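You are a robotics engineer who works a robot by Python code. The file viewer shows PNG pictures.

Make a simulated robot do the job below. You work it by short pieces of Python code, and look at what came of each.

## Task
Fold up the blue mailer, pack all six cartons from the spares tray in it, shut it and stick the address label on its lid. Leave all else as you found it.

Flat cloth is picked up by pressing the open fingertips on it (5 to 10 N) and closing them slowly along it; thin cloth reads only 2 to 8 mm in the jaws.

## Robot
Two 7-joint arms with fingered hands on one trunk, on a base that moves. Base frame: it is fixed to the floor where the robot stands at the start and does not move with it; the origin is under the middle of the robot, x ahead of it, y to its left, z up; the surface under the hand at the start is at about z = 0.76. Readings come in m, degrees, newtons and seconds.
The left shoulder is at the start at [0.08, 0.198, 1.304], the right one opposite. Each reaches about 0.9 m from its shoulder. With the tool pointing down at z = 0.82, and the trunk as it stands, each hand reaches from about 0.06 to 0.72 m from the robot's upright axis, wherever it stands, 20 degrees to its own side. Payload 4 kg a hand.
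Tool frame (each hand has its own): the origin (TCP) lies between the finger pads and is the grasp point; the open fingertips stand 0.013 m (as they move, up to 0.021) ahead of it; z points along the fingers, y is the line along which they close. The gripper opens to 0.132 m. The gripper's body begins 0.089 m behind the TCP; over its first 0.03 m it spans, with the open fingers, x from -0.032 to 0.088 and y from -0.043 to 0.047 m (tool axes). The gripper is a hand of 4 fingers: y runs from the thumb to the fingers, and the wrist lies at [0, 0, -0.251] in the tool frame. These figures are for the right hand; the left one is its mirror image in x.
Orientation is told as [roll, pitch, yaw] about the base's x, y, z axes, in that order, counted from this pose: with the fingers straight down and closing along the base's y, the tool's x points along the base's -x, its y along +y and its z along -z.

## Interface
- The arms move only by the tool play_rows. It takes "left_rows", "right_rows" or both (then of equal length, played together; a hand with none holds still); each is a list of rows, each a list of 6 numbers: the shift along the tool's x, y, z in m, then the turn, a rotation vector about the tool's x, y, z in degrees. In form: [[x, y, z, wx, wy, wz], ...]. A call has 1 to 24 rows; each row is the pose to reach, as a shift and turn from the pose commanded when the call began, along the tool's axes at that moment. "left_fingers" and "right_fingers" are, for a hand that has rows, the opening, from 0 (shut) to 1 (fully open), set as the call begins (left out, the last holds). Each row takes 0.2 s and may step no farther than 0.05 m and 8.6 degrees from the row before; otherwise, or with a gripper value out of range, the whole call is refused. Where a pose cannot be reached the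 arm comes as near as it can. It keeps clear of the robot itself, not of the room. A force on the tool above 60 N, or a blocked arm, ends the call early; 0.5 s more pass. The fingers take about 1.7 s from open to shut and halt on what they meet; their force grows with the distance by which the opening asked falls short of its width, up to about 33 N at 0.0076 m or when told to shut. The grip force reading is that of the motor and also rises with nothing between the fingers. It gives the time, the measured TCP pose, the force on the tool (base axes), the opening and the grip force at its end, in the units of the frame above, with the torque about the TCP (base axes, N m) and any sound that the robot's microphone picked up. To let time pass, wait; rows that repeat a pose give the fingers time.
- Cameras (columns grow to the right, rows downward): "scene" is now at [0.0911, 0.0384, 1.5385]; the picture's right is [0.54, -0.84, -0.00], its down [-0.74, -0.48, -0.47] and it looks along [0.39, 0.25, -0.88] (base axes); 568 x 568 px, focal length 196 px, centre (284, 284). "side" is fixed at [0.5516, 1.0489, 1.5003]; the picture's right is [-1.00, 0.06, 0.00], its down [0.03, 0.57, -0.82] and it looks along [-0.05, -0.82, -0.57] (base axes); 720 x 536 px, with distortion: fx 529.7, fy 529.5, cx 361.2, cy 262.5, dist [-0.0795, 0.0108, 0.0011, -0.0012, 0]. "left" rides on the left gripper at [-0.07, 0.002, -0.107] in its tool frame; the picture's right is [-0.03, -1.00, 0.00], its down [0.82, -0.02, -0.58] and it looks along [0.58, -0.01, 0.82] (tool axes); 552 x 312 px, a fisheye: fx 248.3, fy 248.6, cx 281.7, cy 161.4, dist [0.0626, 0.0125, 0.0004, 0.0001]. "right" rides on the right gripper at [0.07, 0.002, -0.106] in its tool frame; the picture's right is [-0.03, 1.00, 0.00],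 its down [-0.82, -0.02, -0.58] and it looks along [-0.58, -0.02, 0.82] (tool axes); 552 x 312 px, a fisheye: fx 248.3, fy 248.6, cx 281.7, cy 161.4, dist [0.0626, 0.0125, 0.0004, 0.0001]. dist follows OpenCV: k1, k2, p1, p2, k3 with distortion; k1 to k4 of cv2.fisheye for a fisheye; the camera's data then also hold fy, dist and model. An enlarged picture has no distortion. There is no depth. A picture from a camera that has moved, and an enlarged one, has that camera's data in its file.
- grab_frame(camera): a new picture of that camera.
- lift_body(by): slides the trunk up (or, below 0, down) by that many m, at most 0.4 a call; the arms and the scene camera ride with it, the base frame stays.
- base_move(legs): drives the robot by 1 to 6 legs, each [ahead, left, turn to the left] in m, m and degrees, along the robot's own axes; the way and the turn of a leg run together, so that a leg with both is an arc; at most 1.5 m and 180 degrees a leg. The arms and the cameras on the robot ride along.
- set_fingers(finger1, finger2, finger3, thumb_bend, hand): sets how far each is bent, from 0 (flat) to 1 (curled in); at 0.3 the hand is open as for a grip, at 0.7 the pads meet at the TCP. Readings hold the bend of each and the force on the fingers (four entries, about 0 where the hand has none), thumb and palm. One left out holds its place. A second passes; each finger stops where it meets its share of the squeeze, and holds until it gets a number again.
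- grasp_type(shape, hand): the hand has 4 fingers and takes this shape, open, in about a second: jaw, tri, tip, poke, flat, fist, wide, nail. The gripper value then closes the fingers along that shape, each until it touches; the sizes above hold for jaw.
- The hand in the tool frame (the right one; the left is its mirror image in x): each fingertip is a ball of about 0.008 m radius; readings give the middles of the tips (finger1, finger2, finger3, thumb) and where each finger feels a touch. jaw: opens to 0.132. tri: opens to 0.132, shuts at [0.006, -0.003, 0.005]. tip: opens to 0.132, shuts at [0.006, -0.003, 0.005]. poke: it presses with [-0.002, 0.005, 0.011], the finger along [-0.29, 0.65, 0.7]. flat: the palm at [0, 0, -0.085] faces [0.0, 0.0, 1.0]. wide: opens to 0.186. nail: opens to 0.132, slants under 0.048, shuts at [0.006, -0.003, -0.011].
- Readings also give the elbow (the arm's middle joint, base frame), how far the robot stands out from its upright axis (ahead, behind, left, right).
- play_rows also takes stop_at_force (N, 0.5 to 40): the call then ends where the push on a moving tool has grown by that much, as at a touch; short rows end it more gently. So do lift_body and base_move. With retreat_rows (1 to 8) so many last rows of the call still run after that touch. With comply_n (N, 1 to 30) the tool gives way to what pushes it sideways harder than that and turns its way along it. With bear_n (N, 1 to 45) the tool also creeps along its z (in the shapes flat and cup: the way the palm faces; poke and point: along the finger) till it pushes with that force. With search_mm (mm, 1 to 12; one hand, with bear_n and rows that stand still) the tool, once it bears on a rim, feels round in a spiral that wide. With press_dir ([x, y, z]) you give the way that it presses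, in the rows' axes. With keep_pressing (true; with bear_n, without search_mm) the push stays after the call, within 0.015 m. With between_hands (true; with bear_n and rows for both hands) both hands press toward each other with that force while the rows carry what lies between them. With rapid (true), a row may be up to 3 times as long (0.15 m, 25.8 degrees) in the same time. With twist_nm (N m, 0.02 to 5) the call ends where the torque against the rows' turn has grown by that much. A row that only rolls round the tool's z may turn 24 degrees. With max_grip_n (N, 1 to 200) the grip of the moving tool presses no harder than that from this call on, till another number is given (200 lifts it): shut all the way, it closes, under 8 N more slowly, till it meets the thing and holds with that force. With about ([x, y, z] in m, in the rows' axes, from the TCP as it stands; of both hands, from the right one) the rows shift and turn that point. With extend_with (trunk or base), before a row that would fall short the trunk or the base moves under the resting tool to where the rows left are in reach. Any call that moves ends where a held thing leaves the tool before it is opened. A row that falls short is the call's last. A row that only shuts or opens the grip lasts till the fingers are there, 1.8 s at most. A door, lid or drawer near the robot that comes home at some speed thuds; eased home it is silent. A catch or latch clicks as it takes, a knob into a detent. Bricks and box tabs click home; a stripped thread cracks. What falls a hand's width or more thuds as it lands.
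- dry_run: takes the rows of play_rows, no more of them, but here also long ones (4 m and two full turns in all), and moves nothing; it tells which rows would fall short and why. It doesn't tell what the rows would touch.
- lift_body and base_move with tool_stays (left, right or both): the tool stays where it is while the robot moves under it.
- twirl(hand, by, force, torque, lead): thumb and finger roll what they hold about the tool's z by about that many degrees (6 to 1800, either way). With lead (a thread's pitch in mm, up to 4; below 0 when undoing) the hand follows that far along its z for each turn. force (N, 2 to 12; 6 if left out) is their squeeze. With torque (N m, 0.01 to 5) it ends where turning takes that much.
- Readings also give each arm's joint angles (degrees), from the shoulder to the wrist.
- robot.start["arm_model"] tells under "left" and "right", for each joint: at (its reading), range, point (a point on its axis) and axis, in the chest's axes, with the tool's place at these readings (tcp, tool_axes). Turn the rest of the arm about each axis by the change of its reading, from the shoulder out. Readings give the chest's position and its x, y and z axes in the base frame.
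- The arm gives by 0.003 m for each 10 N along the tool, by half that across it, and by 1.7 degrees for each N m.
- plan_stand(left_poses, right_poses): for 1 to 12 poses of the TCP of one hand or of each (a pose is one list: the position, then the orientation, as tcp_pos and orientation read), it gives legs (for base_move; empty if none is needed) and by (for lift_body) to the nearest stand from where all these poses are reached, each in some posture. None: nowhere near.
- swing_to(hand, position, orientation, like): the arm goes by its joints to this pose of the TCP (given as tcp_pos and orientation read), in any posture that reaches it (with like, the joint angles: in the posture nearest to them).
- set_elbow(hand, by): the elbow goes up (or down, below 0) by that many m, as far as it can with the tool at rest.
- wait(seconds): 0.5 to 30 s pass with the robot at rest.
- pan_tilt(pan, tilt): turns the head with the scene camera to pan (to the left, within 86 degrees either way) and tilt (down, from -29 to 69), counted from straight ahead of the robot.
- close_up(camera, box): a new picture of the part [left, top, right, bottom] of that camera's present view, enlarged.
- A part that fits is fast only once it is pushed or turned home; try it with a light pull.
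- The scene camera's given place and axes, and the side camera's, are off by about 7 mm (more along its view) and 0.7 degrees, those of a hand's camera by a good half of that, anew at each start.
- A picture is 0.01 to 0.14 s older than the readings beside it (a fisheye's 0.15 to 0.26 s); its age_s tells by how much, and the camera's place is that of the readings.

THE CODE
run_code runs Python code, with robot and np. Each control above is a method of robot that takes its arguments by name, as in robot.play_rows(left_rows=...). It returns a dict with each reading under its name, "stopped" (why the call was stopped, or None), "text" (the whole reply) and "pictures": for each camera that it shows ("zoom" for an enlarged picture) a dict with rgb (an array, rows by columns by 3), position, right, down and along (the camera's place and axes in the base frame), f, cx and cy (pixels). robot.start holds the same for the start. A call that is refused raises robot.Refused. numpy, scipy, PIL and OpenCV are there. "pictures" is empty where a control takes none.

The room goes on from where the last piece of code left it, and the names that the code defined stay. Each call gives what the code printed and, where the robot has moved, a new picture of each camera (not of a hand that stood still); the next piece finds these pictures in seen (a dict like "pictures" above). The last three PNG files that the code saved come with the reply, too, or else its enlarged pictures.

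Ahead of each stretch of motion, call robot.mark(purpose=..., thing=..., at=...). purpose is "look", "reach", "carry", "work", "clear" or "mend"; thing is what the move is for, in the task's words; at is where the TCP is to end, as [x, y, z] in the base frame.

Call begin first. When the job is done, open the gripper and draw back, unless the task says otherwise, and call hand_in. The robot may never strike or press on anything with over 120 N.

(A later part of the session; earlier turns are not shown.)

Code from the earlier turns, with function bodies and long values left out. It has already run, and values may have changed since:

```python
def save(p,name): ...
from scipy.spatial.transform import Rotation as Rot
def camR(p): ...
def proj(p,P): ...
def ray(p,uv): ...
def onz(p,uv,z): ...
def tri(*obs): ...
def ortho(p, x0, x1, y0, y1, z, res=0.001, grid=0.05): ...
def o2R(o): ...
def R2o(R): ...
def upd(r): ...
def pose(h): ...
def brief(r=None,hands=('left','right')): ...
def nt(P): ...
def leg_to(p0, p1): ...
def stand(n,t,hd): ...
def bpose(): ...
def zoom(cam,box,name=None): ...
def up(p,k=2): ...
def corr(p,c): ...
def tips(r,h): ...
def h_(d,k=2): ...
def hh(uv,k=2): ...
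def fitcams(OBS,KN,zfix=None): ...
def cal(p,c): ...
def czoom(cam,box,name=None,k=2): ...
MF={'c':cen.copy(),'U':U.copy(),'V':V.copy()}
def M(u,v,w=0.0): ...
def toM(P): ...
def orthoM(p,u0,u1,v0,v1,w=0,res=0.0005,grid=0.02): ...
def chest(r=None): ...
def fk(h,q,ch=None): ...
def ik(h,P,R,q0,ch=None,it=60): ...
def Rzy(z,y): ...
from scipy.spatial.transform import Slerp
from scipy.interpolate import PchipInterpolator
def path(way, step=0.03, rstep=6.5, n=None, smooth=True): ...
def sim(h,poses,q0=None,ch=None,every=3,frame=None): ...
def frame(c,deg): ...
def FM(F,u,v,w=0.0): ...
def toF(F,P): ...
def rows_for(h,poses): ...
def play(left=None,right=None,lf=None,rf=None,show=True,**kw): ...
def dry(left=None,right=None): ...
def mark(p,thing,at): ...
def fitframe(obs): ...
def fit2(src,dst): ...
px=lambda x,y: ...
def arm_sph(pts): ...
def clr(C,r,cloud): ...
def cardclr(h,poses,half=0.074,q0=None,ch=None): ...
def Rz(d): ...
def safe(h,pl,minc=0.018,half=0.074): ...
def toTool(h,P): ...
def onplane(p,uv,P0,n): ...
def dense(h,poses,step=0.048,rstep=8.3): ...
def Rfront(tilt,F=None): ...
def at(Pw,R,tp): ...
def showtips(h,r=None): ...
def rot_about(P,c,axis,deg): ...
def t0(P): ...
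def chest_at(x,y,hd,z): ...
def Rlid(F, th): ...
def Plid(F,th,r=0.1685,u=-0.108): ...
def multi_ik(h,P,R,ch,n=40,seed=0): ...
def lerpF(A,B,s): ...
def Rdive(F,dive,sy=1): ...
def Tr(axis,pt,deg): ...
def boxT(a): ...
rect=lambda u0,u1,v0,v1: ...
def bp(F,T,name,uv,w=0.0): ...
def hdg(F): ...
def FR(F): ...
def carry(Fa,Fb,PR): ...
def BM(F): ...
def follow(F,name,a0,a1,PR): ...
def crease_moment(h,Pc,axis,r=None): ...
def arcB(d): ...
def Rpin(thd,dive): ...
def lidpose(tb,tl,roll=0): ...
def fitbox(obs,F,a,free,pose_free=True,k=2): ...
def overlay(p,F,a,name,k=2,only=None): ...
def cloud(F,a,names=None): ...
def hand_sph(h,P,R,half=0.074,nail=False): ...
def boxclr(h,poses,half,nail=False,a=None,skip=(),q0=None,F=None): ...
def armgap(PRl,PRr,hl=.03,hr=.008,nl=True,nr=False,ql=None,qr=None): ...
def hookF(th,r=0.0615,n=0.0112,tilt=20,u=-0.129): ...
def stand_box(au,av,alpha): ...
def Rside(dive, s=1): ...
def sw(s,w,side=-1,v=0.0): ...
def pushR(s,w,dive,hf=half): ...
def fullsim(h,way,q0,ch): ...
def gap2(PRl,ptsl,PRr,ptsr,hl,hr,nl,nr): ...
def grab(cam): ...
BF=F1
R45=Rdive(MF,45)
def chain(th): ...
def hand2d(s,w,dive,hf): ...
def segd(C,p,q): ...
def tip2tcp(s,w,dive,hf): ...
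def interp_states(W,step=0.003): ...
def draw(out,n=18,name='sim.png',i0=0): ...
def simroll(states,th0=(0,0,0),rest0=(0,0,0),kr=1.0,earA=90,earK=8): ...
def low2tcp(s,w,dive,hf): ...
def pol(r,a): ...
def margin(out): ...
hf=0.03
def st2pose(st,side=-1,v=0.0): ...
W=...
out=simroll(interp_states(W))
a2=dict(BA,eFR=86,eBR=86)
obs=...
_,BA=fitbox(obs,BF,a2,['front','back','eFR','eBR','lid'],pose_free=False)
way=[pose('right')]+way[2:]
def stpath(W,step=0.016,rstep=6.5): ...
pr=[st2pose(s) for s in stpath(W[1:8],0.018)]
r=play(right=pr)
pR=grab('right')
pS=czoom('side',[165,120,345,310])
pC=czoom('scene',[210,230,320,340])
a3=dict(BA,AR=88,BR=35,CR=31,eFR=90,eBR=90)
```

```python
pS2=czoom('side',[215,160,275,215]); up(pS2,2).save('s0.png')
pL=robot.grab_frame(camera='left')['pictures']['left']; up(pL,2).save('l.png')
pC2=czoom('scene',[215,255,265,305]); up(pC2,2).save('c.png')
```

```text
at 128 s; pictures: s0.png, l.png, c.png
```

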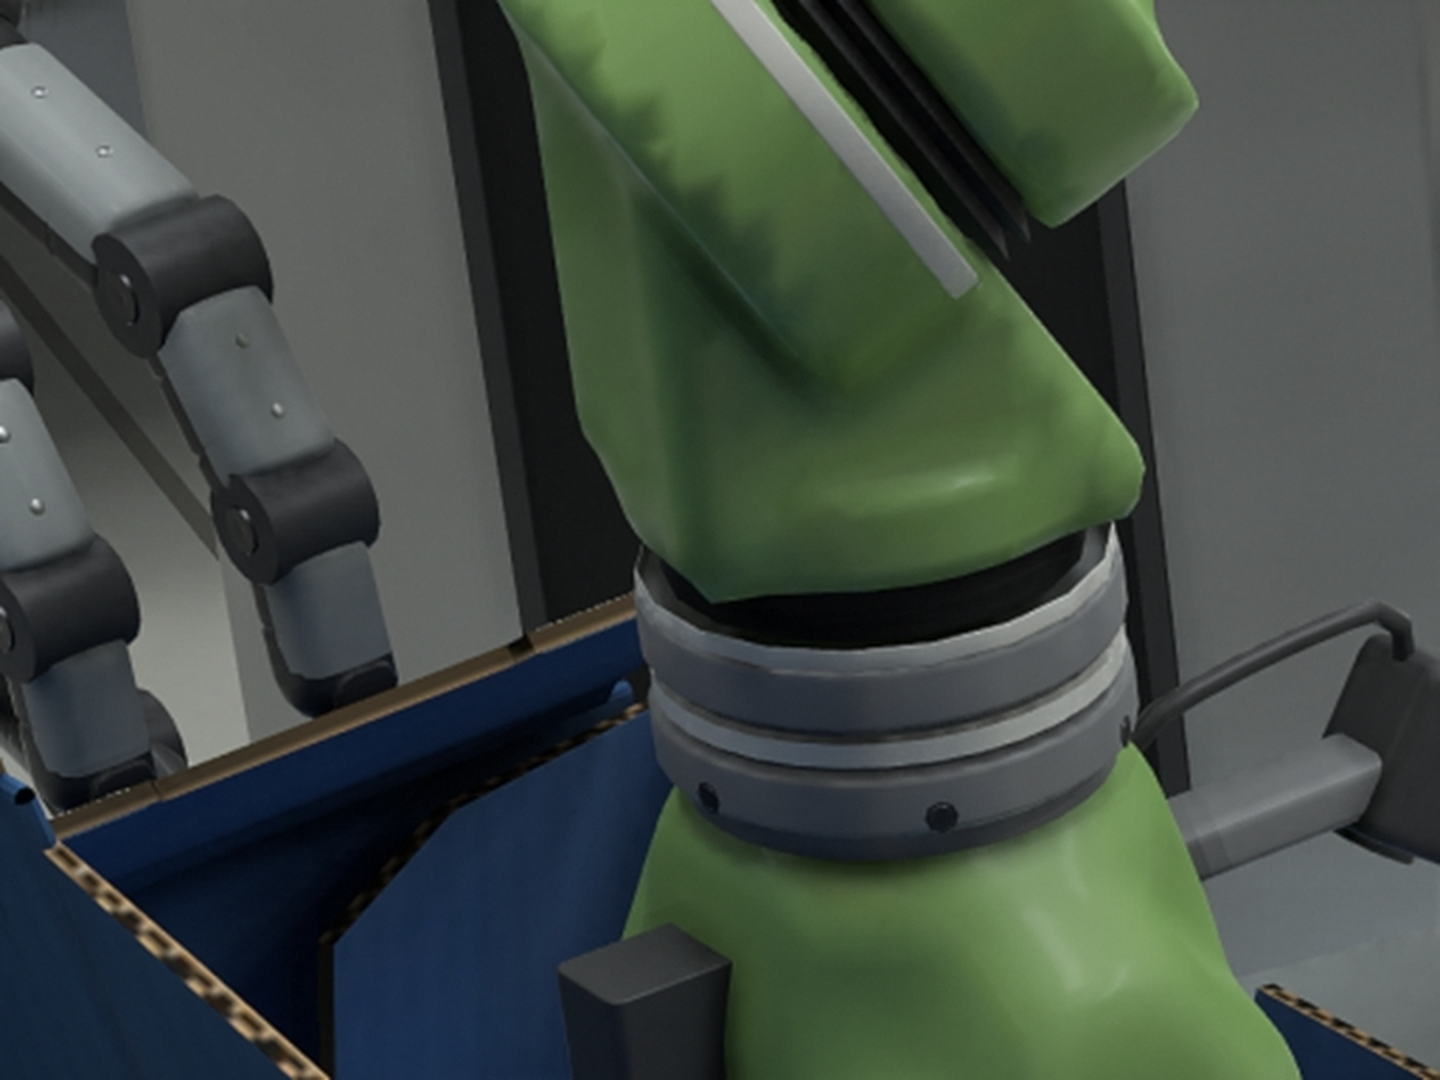

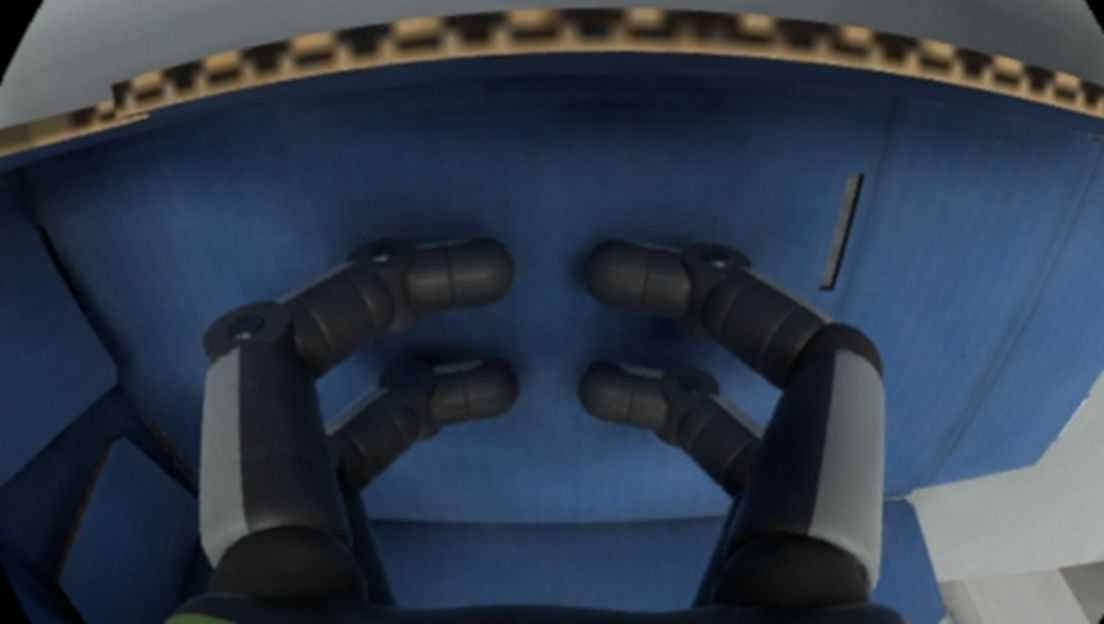

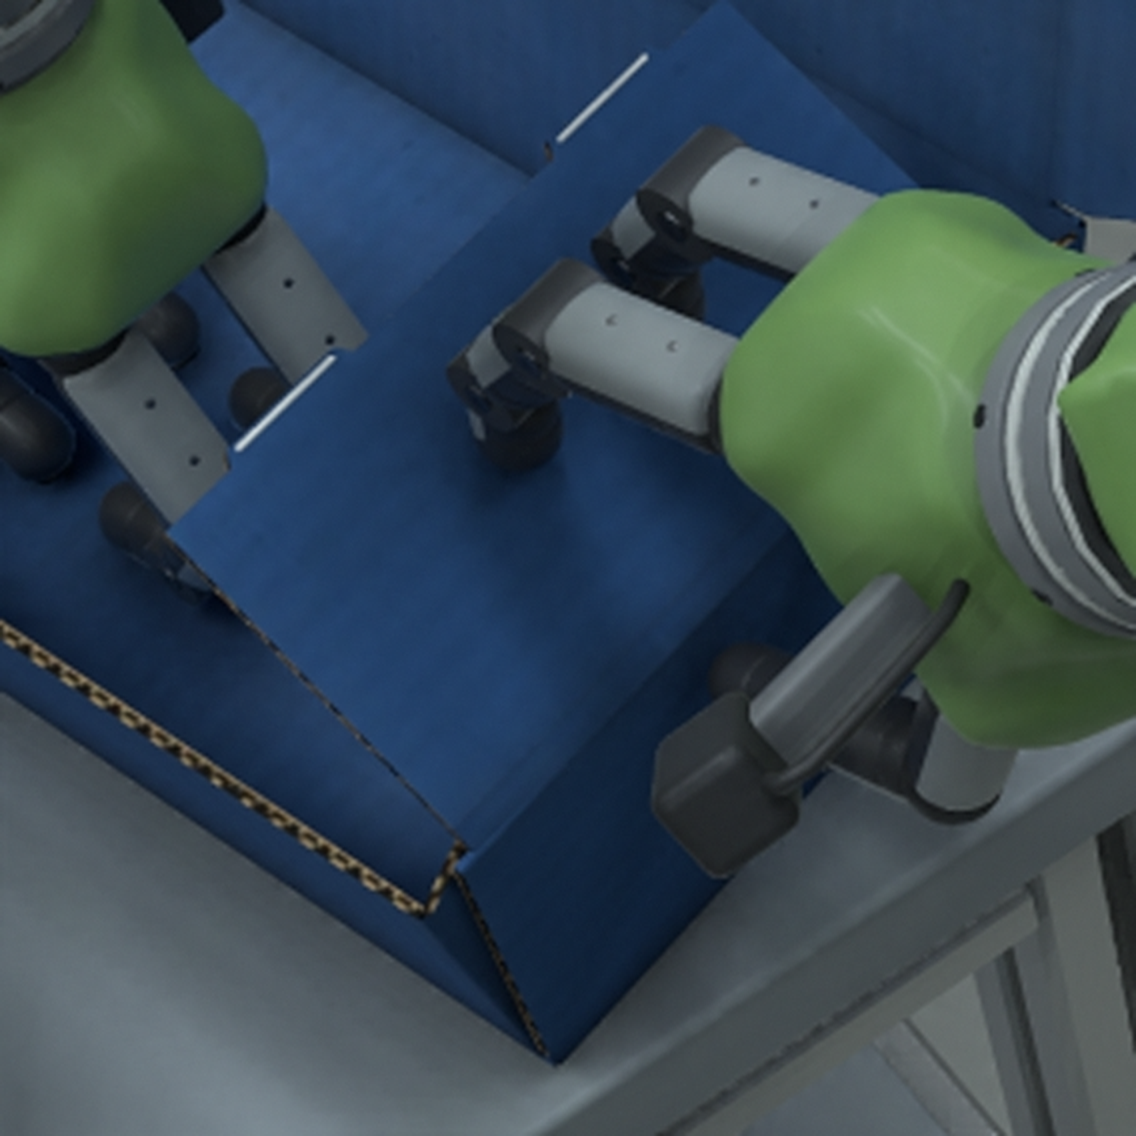

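```python
hf=0.031
def cur_st(h='right',side=-1):
    P,R=pose(h); m=toM(P); return (0.125-side*m[0],m[2],np.degrees(np.arctan2(-R[2,2],-side*R[:,2]@MF['U'])),hf)
W2=[cur_st(),low2tcp(-0.0155,0.059,53,hf),low2tcp(-0.015,0.054,64,hf),low2tcp(-0.014,0.043,74,hf),low2tcp(-0.0125,0.029,78,hf)]
print(np.round(W2,4))
pr=[st2pose(s) for s in stpath(W2,0.008,4.5)]; print(len(pr))
mark('work','roll the right inner panel over the ears',pr[-1][0])
r=play(right=pr,stop_at_force=8); showtips('right'); showtips('left')
pR=grab('right'); pS=czoom('side',[165,120,345,310]); pC=czoom('scene',[210,240,290,320])
up(pR,2).save('r.png'); up(pC,2).save('c.png'); pL=robot.grab_frame(camera='left')['pictures']['left']; up(pS,2).save('s.png')
```

```text
[[6.20e-03 9.16e-02 4.35e+01 3.10e-02]
 [6.20e-03 8.16e-02 5.30e+01 3.10e-02]
 [1.07e-02 7.21e-02 6.40e+01 3.10e-02]
 [1.44e-02 5.64e-02 7.40e+01 3.10e-02]
 [1.68e-02 4.03e-02 7.80e+01 3.10e-02]]
9
t 129.5 stopped: stopped in row 6 (right hand): the force on the tool changed by as much as was asked; the commanded pose now lies on the row's line, as far along as the tool got | base [0.8883, -0.8125, 77.5] chest z 1.2979
  left [0.7406, -0.1145, 0.7597] [-0.1, 0.2, -140.1] F [-0.9, 0.5, 15.5] open 0.0153 grip 0.1 ff [11.1, 3.5, 0.1, 0.0, 0.7, 0.0] elbow [0.7264, -0.4035, 1.1205] q [10.1, 51.7, 0.9, 23.6, 153.3, 90.4, 15.8]
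  right [0.8574, -0.2128, 0.8389] [27.3, 0.3, 42.4] F [0.6, 0.5, 2.6] open 0.0459 grip 0.1 ff [1.5, 0.7, 0.1, 0.0, 0.0, 0.0] elbow [1.0343, -0.5903, 1.059] q [-31.4, 14.7, 36.8, 45.8, 36.4, -85.9, 0.2]
  TEXT: right joints allow a turn about the tool's z of: [180.0, -170.0] | stops so far: 2 | stopped in row 6 (right hand): the force on the tool changed by as much as was asked; the commanded pose now lies on the row's line, as far along as the tool got
  tips [[-0.0824, -0.017, 0.0855], [-0.082, 0.0189, 0.0844], [-0.137, 0.019, 0.0561], [-0.1363, -0.0171, 0.0569]] F(uvw) [-0.   0.8  2.6] ff [1.5, 0.7, 0.1, 0.0, 0.0, 0.0]
  touch [[0.0175, 0.0283, 0.014], [-0.0204, 0.0304, 0.0144], None, None]
  tips [[0.0251, -0.0381, 0.0066], [0.0241, -0.002, 0.0074], [0.0554, -0.0011, 0.0075], [0.0574, -0.0366, 0.007]] F(uvw) [ 1.  -0.3 15.5] ff [11.1, 3.5, 0.1, 0.0, 0.7, 0.0]
  touch [[-0.019, 0.0136, -0.0029], [0.0181, 0.014, -0.003], None, [-0.0177, -0.0163, -0.0031]]
at 130 s; pictures: scene, right, side, r.png, c.png, s.png
```

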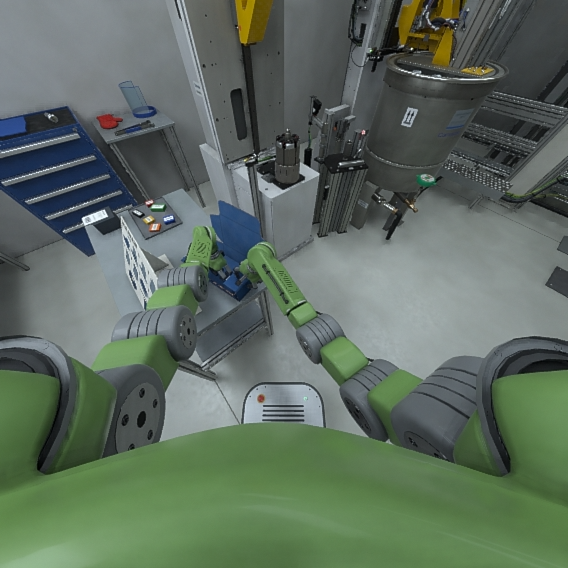

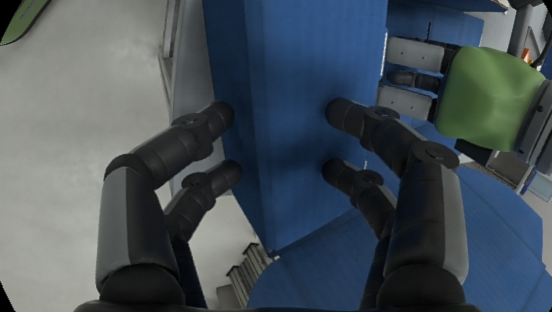

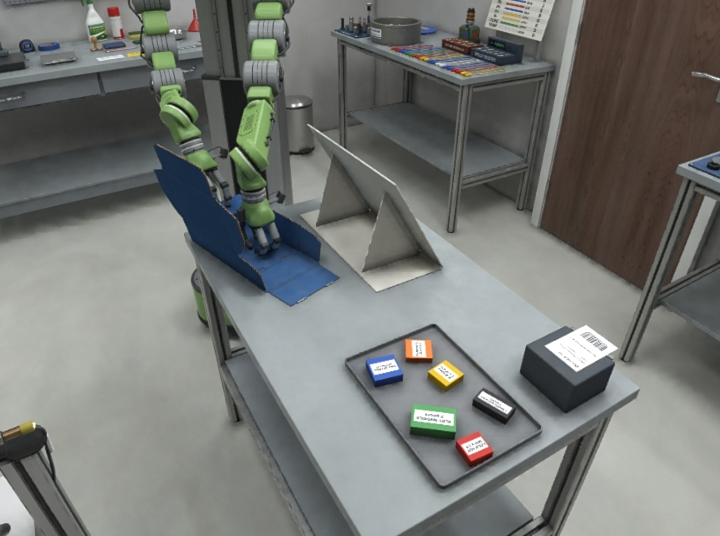

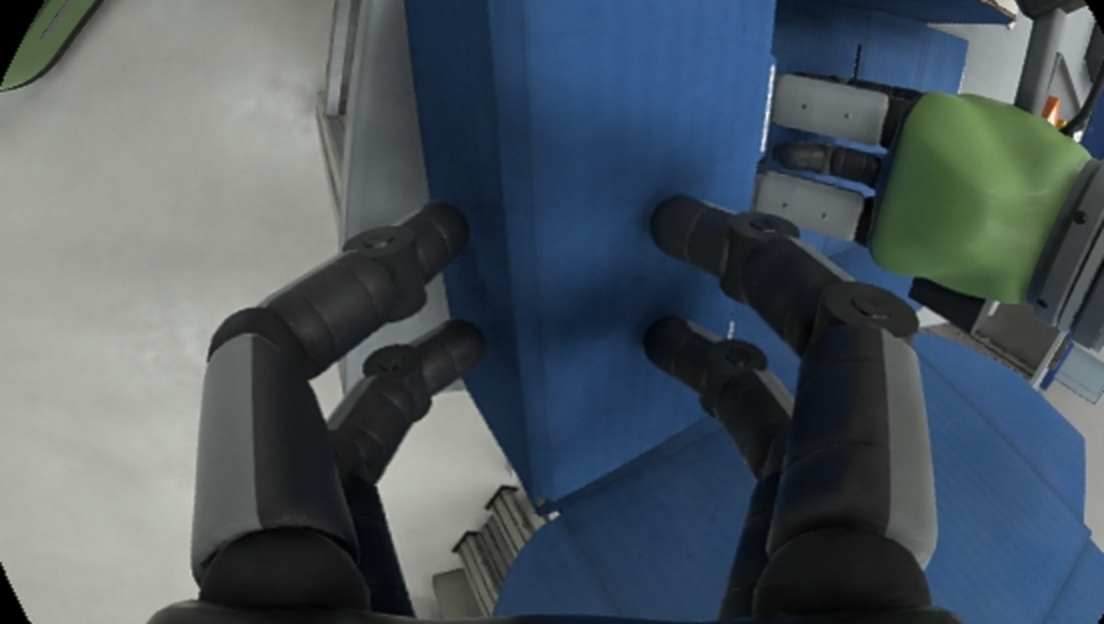

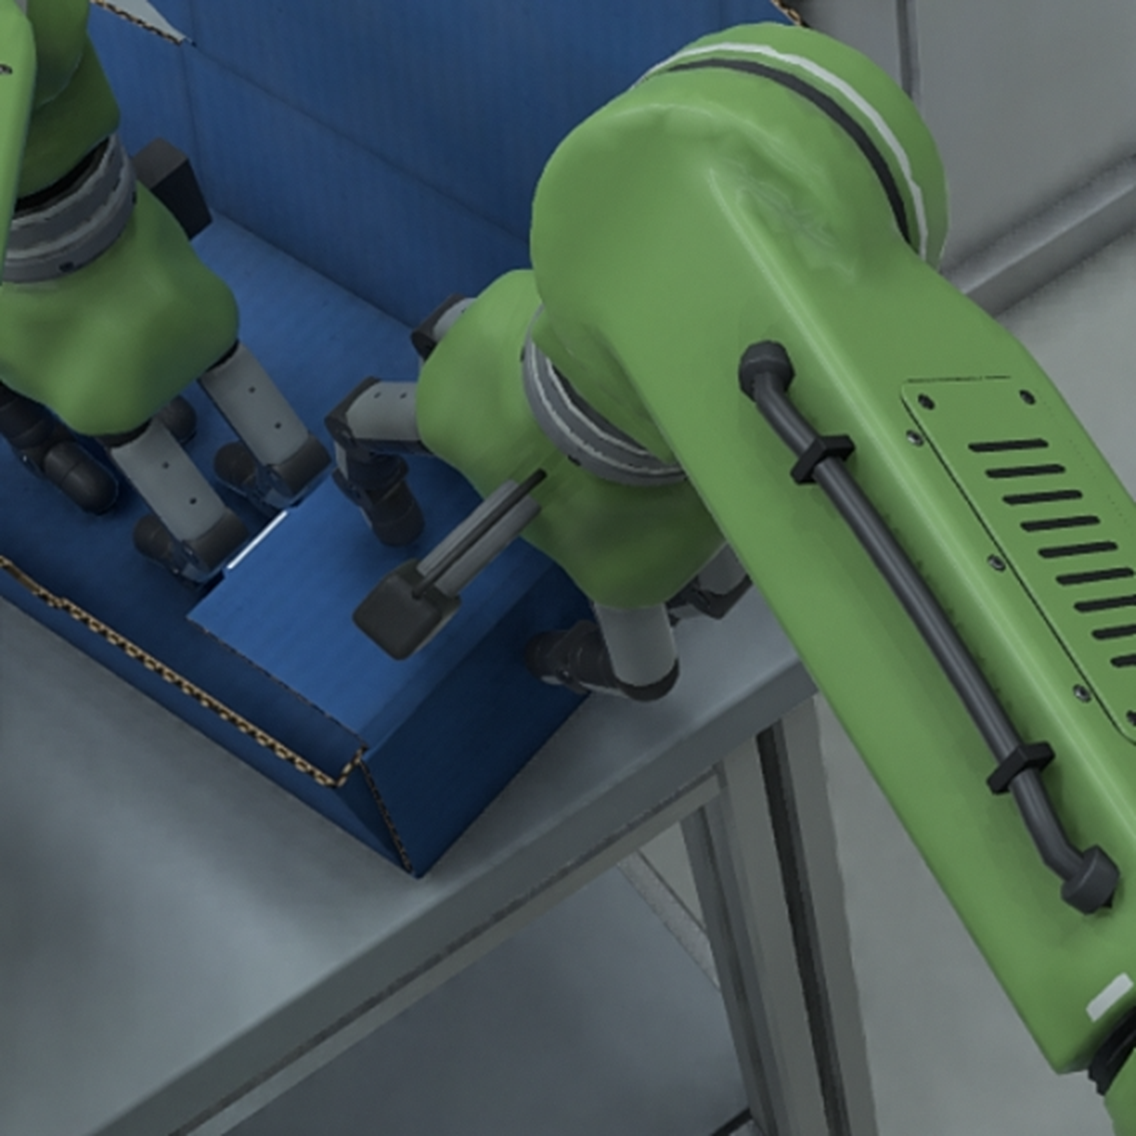

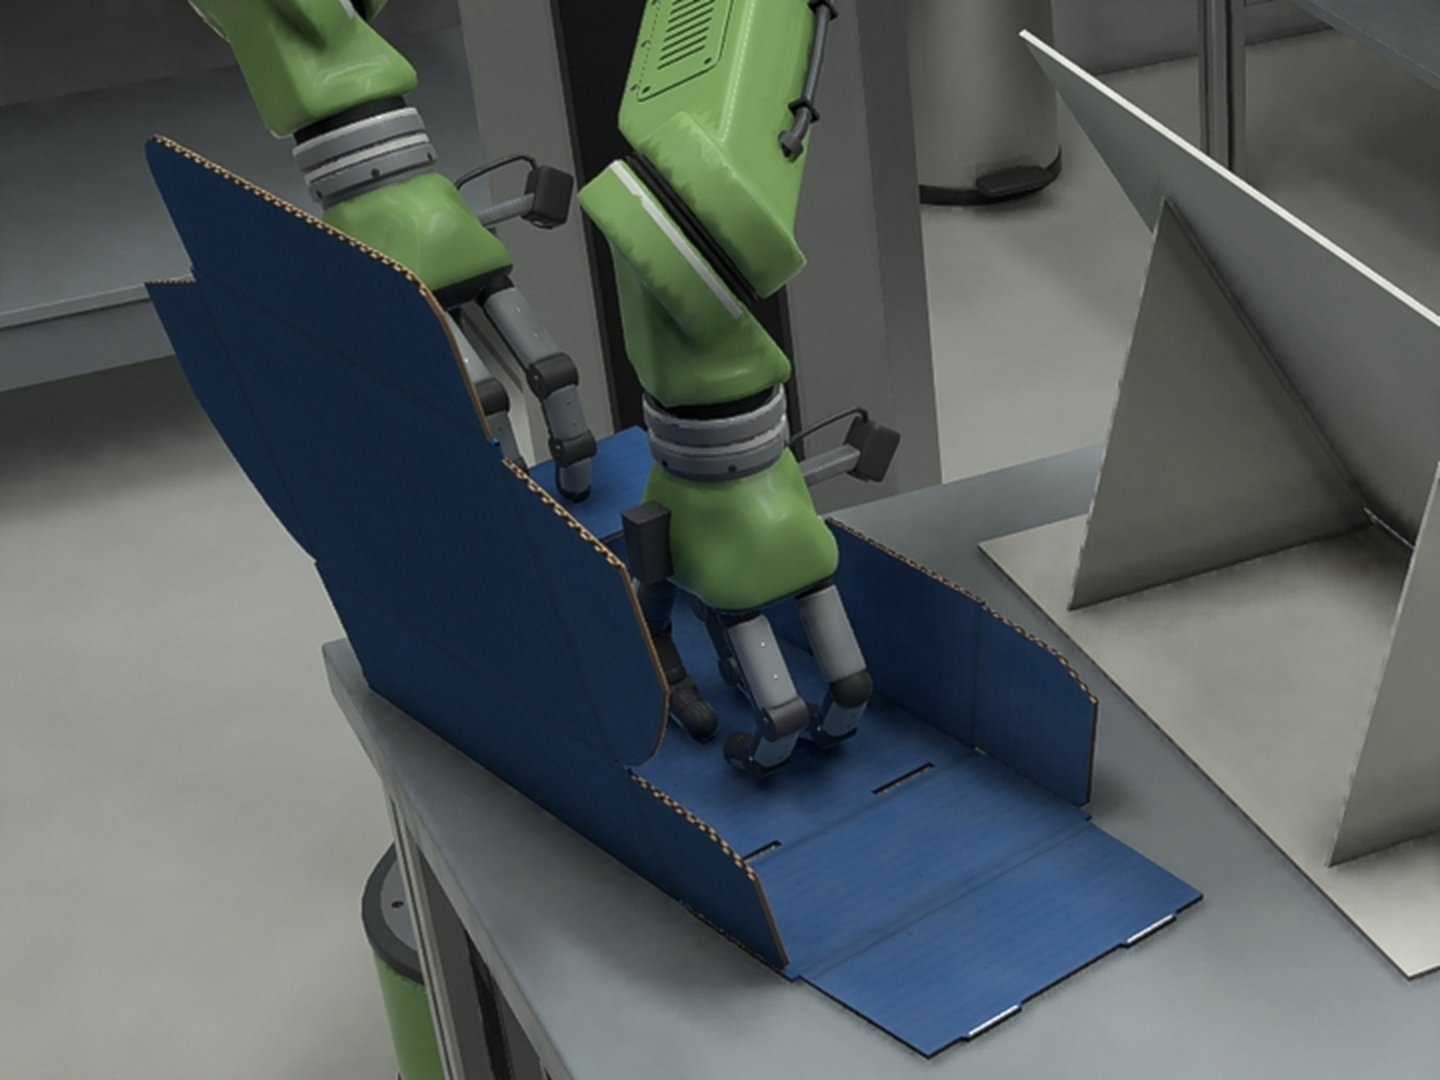

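```python
pL=robot.grab_frame(camera='left')['pictures']['left']; 
a4=dict(BA,AR=90,BR=52,CR=48,eFR=90,eBR=90,back=80)
overlay(pL,BF,a4,'l.png',k=3)
pZ=zoom('left',[0,60,190,312]); overlay(pZ,BF,a4,'z.png'); up(pZ,2).save('z0.png')
```

```text
at 130 s; pictures: l.png, z.png, z0.png
```

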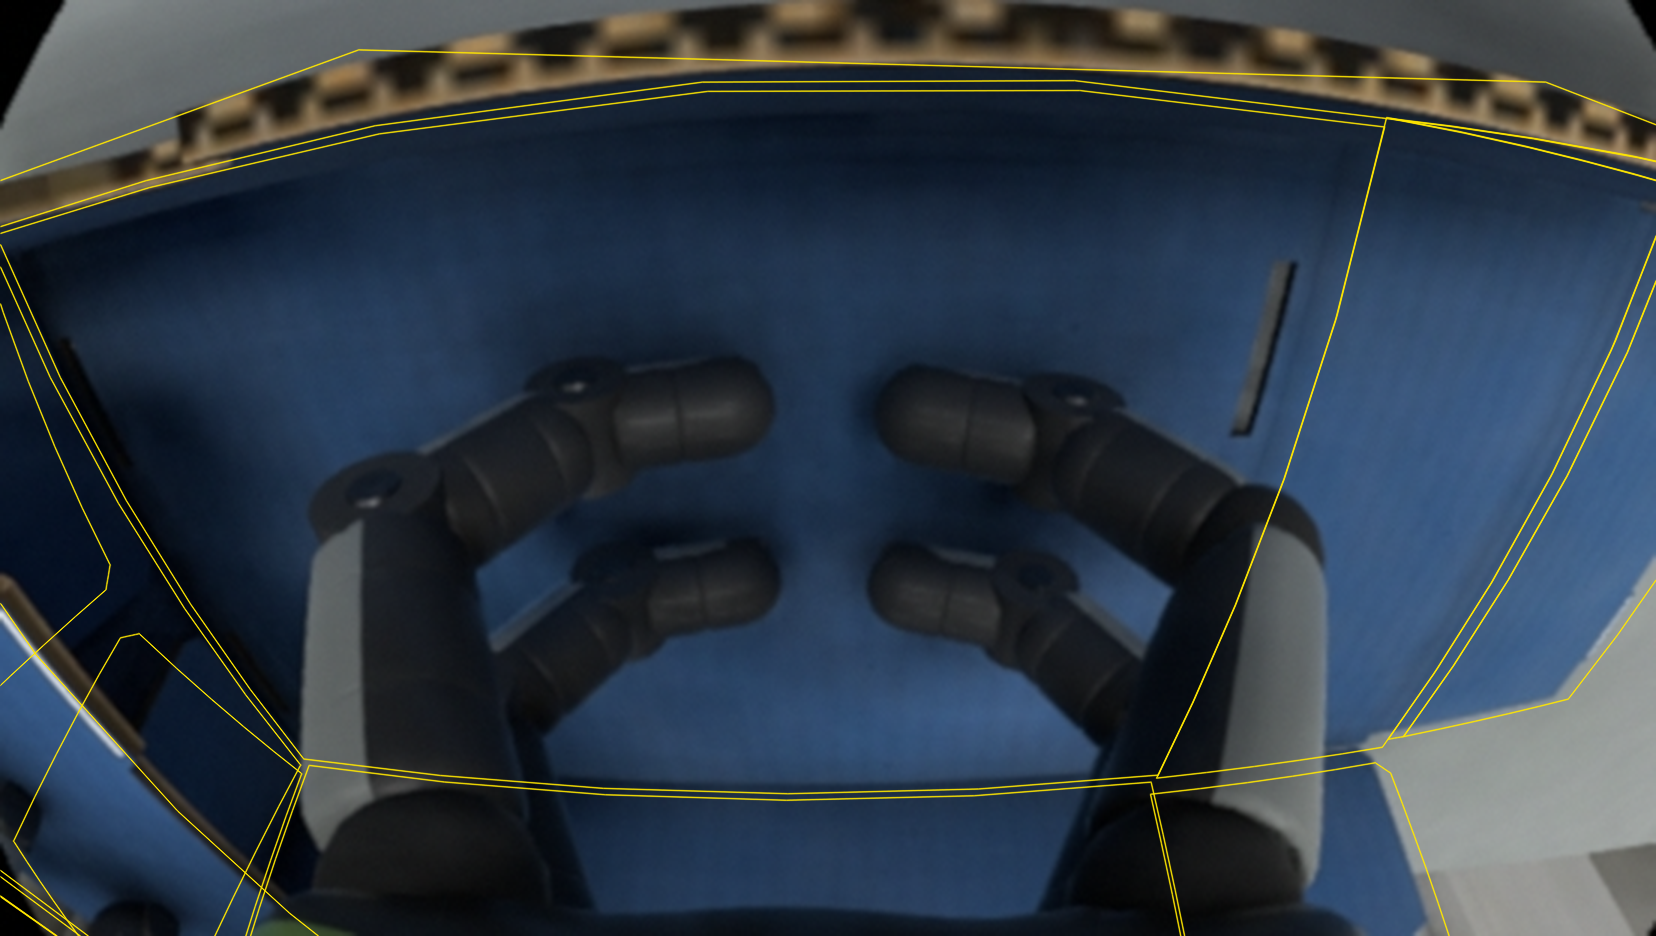

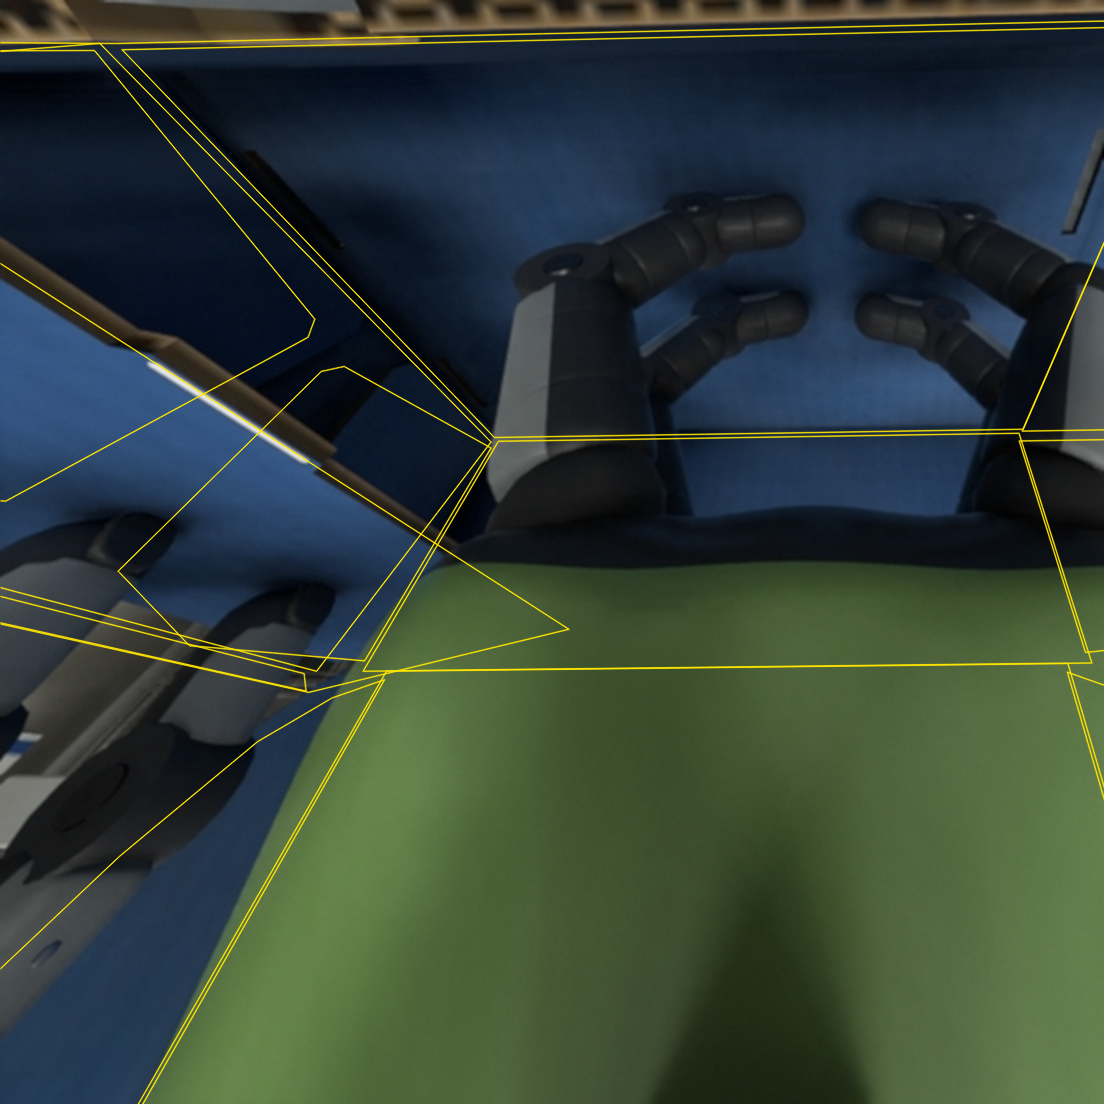

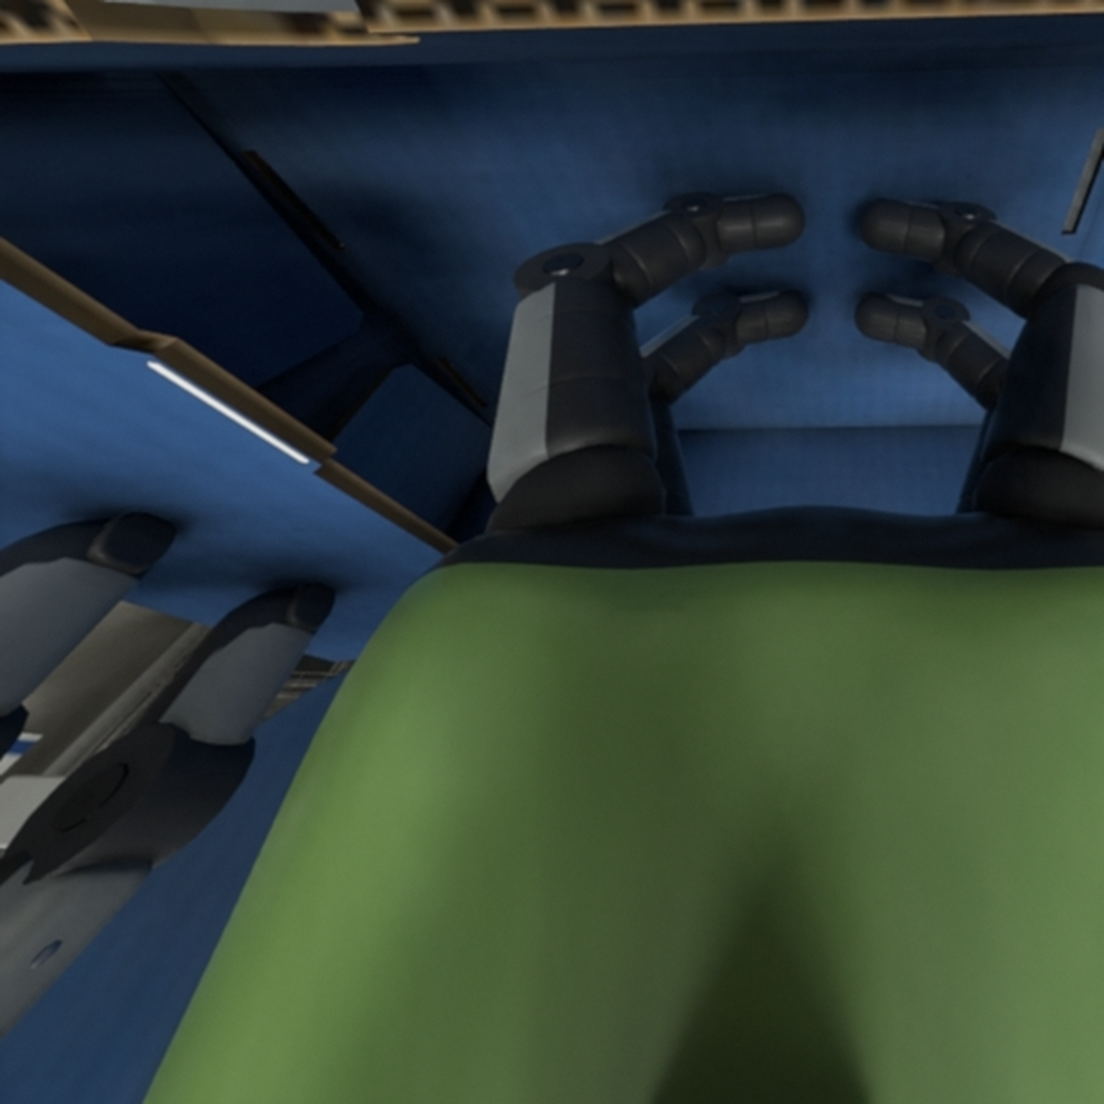

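```python
W2=[cur_st(),low2tcp(-0.0135,0.044,73,hf),low2tcp(-0.0125,0.028,78,hf)]
pr=[st2pose(s) for s in stpath(W2,0.007,4.0)]; print(len(pr))
mark('work','roll the right inner panel over the ears',pr[-1][0])
r=play(right=pr,stop_at_force=15); showtips('right'); showtips('left')
pC=czoom('scene',[210,240,290,320],'c.png'); pZ=zoom('left',[0,60,190,312]); up(pZ,2).save('z0.png')
```

```text
6
t 131.8 stopped: stopped in row 6 (right hand): the force on the tool changed by as much as was asked; the commanded pose now lies on the row's line, as far along as the tool got | base [0.8883, -0.8125, 77.5] chest z 1.2979
  left [0.7402, -0.1142, 0.7596] [-0.1, 0.2, -140.2] F [0.1, 1.7, 14.7] open 0.016 grip 0.0 ff [10.0, 2.7, 0.1, 0.1, 2.1, 0.1] elbow [0.7264, -0.4035, 1.1205] q [10.1, 51.7, 0.9, 23.6, 153.3, 90.4, 15.9]
  right [0.8508, -0.2075, 0.8147] [13.6, -0.4, 42.4] F [-0.6, -0.3, 3.5] open 0.0481 grip 0.0 ff [3.6, 3.0, 1.8, 0.0, 2.4, 0.0] elbow [0.9998, -0.5346, 1.1089] q [-34.3, 35.2, 24.8, 27.7, 30.8, -89.0, 4.3]
  TEXT: right joints allow a turn about the tool's z of: [170.0, -180.0] | stops so far: 2 | stopped in row 6 (right hand): the force on the tool changed by as much as was asked; the commanded pose now lies on the row's line, as far along as the tool got
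  tips [[-0.0703, -0.0187, 0.0526], [-0.0709, 0.0174, 0.0532], [-0.1347, 0.0183, 0.0384], [-0.1351, -0.0192, 0.0372]] F(uvw) [ 0.2 -0.6  3.5] ff [3.6, 3.0, 1.8, 0.0, 2.4, 0.0]
  touch [[0.0178, 0.0276, 0.0098], [-0.0169, 0.0279, 0.0098], [-0.0175, -0.0281, 0.0066], [0.0185, -0.0287, 0.0066]]
  tips [[0.0252, -0.0379, 0.007], [0.0238, -0.0027, 0.0072], [0.0559, -0.0012, 0.0074], [0.0557, -0.0363, 0.007]] F(uvw) [ 1.2  1.2 14.7] ff [10.0, 2.7, 0.1, 0.1, 2.1, 0.1]
  touch [[-0.0196, 0.0141, -0.0025], [0.018, 0.0145, -0.0034], None, [-0.0208, -0.012, -0.0032]]
at 132 s; pictures: scene, right, side, c.png, z0.png
```

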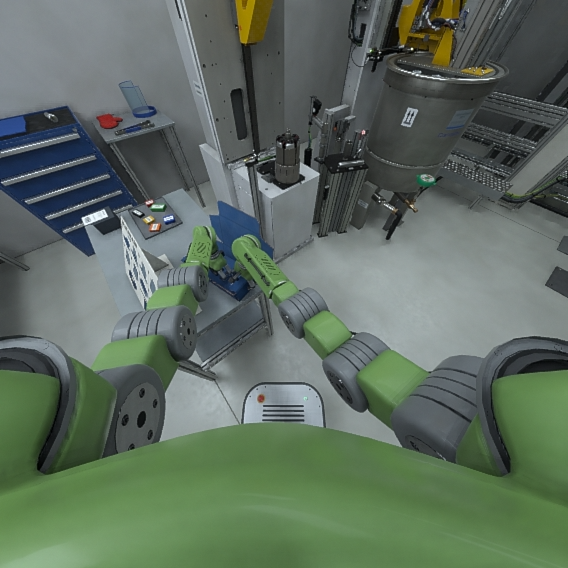

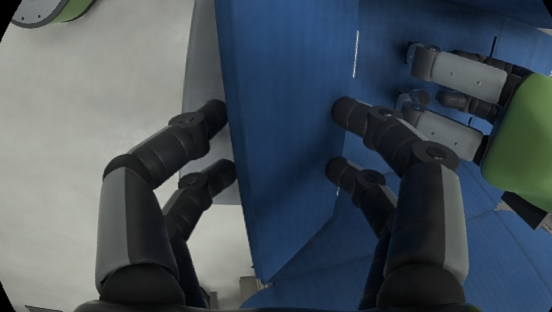

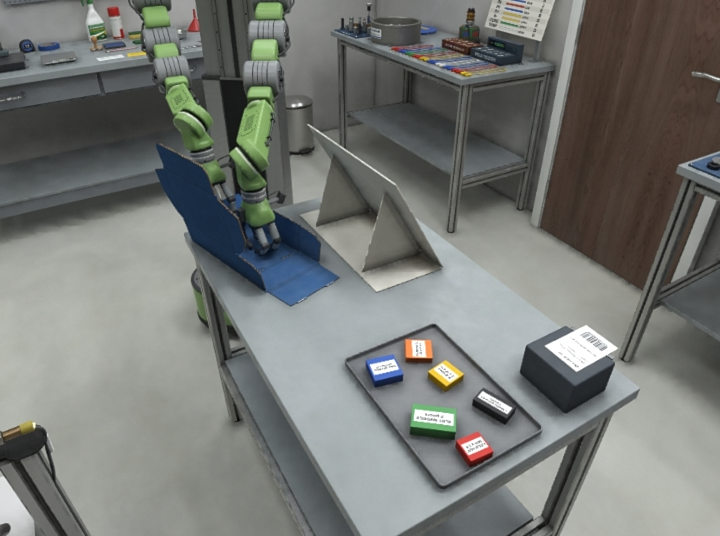

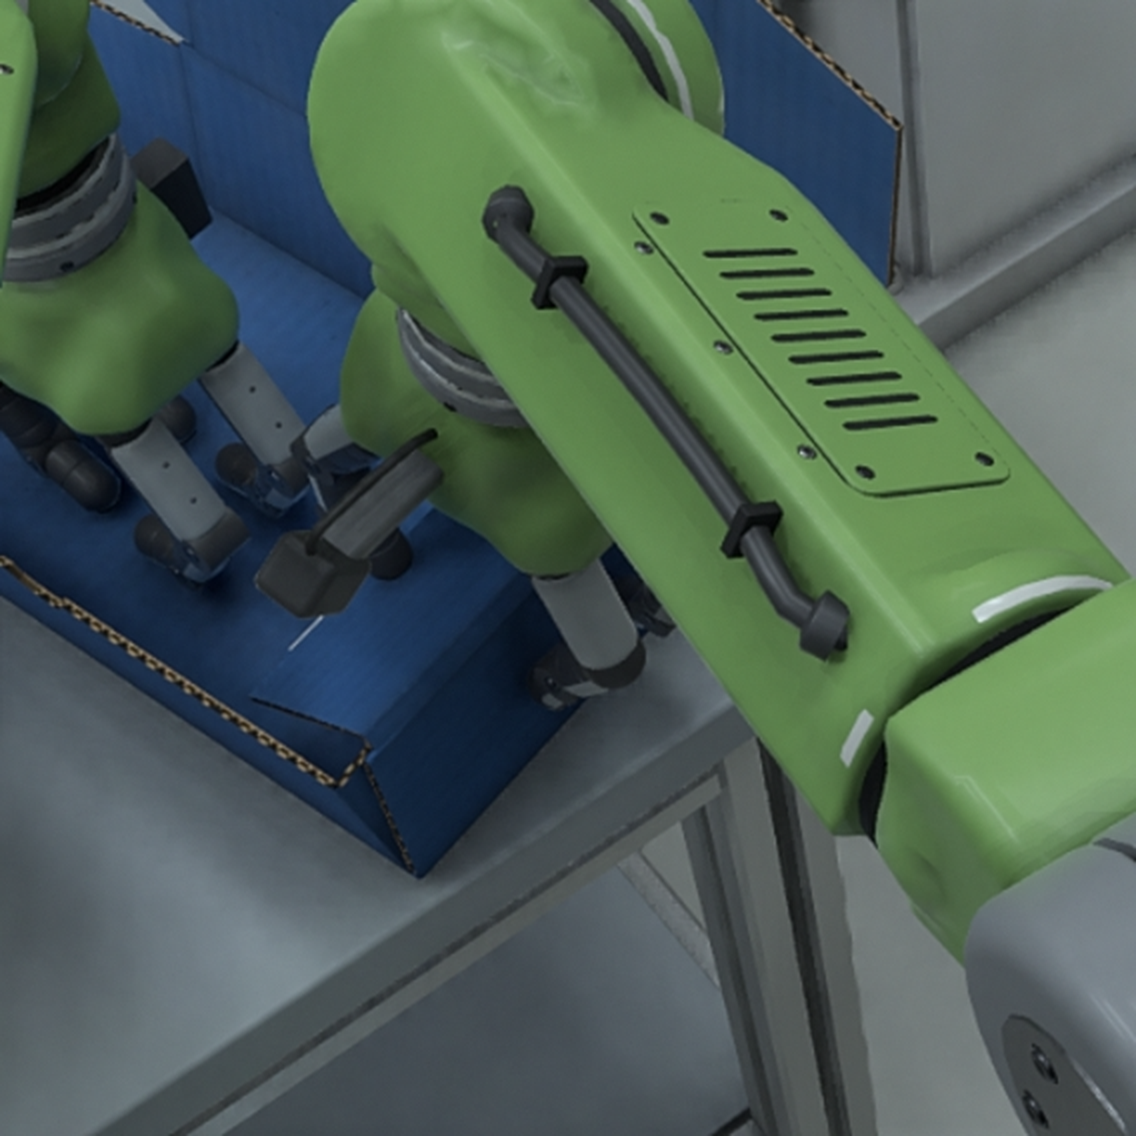

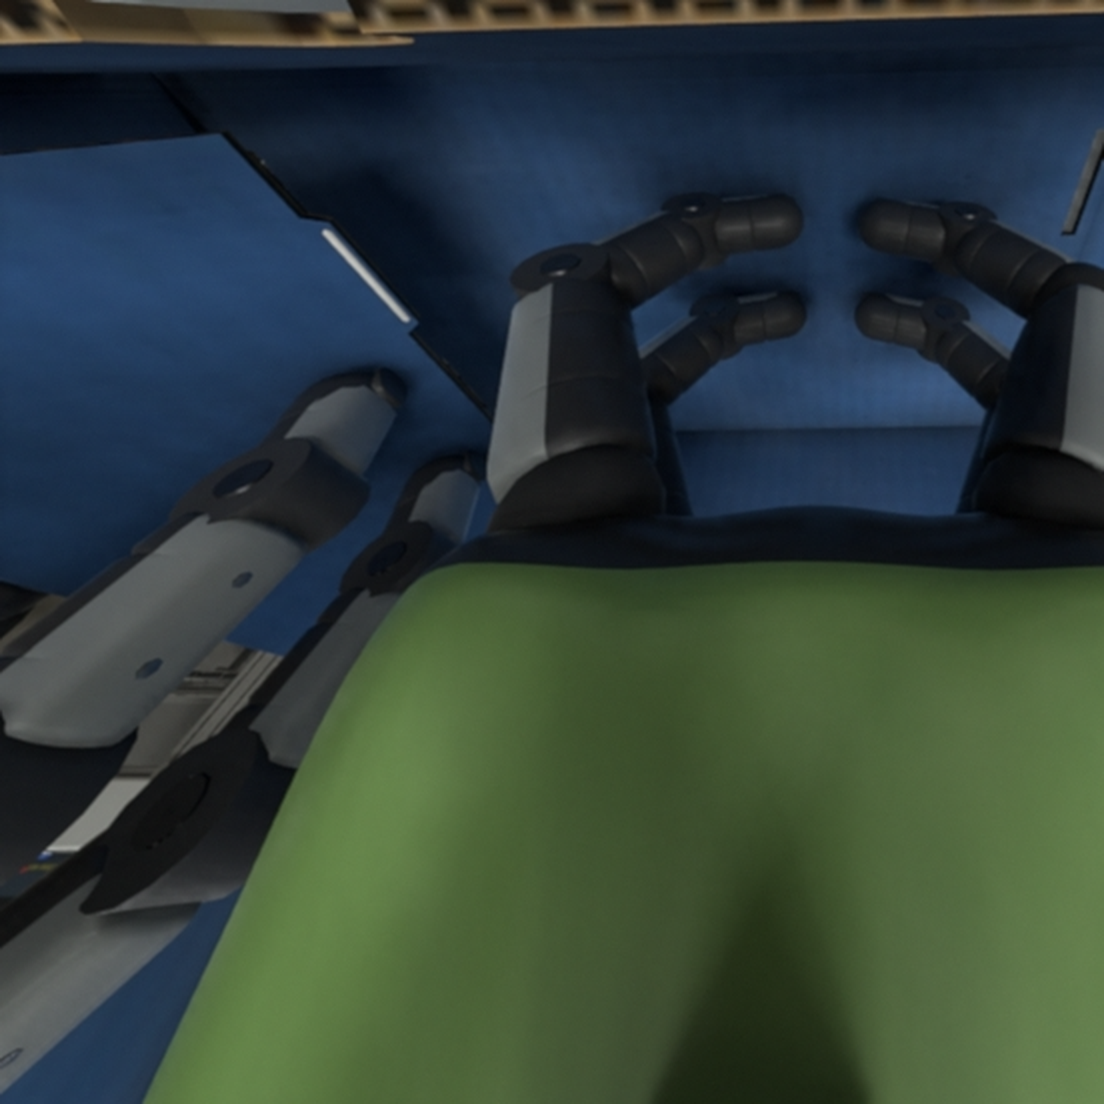

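```python
hf=0.032
W2=[cur_st(),low2tcp(-0.0118,0.024,78,hf)]
pr=[st2pose(s) for s in stpath(W2,0.005,4.0)]; print(len(pr))
mark('work','press the right inner panel down, tabs into the slots',pr[-1][0])
r=play(right=pr,max_grip_n=30); showtips('right'); print(r['right_bend'])
if not r['stopped']:
    r=upd(robot.set_fingers(finger1=0.85,finger2=0.85,hand='right')); brief(); showtips('right'); print(r['right_bend'],r['right_fingertips']); print([l for l in r['text'].split('\n') if not l.startswith(('left','right'))])
pC=czoom('scene',[210,240,290,320],'c.png'); pZ=zoom('left',[0,60,190,312]); up(pZ,2).save('z0.png'); up(grab('right'),2).save('r.png')
```

```text
4
t 133.2 stopped: None | base [0.8883, -0.8125, 77.5] chest z 1.299
  left [0.7397, -0.1146, 0.7605] [-0.3, 0.4, -140.1] F [-0.7, 1.8, 15.9] open 0.015 grip 0.1 ff [8.8, 4.6, 0.0, 0.0, 1.6, 0.1] elbow [0.7262, -0.4005, 1.123] q [10.0, 52.9, -0.4, 22.8, 153.9, 89.1, 16.4]
  right [0.8524, -0.2075, 0.8095] [12.9, -0.2, 42.5] F [-0.3, -4.7, 20.1] open 0.0482 grip 0.1 ff [9.9, 7.1, 4.1, 0.0, 6.0, 0.0] elbow [0.9965, -0.5284, 1.1135] q [-34.1, 38.4, 21.7, 25.4, 30.3, -87.6, 3.6]
  TEXT: right joints allow a turn about the tool's z of: [170.0, -170.0] | stops so far: 2
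  tips [[-0.072, -0.0164, 0.0478], [-0.0716, 0.0186, 0.0482], [-0.1338, 0.0194, 0.0347], [-0.1348, -0.0178, 0.0339]] F(uvw) [-3.3 -3.4 20.1] ff [9.9, 7.1, 4.1, 0.0, 6.0, 0.0]
  touch [[0.019, 0.0297, 0.0107], [-0.0175, 0.0292, 0.0093], [-0.0184, -0.0267, 0.006], [0.0178, -0.0258, 0.0066]]
[0.55, 0.56, 0.56, 0.56]
t 134.2 stopped: None | base [0.8883, -0.8125, 77.5] chest z 1.2988
  left [0.7399, -0.115, 0.7601] [-0.4, 0.3, -140.1] F [-0.2, 4.1, 13.0] open 0.0154 grip 0.0 ff [9.7, 2.0, 0.1, 0.1, 1.2, 0.1] elbow [0.7273, -0.4023, 1.1236] q [10.0, 53.3, -0.8, 22.5, 153.9, 88.8, 16.6]
  right [0.8526, -0.2063, 0.8102] [13.3, -0.1, 42.7] F [-0.6, -7.9, 22.4] open 0.0482 grip 16.0 ff [10.1, 10.3, 4.9, 0.0, 6.2, 0.0] elbow [0.9981, -0.5251, 1.1136] q [-34.0, 37.8, 22.1, 25.9, 30.6, -87.5, 3.1]
  tips [[-0.0721, -0.0158, 0.0465], [-0.0709, 0.0199, 0.0472], [-0.1329, 0.0204, 0.0352], [-0.134, -0.0168, 0.0344]] F(uvw) [-5.4 -5.8 22.4] ff [10.1, 10.3, 4.9, 0.0, 6.2, 0.0]
  touch [[0.0188, 0.028, 0.0108], [-0.0178, 0.0277, 0.0107], [-0.0179, -0.0267, 0.0075], [0.0183, -0.0272, 0.0075]]
[0.56, 0.56, 0.55, 0.56] [[0.0174, 0.0304, 0.0074], [-0.0183, 0.0315, 0.007], [-0.0184, -0.0316, 0.0044], [0.0188, -0.0326, 0.0049]]
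['time_s: 134.2', 'trunk travel left (down, up): [-0.707, 0.133]', 'robot x, y, heading: [0.8883, -0.8125, 77.5]', 'stands out: [0.711, 0.275, 0.369, 0.292]', 'chest position: [0.8866, -0.8136, 1.2988]', 'chest axes: [[0.2219, 0.9751, 0.0015], [-0.9751, 0.2219, 0.0004], [0.0001, -0.0016, 1.0]]', 'head pan, tilt: [0.0, 58.1]', 'stops so far: 2']
at 134 s; pictures: scene, right, side, c.png, z0.png, r.png
```

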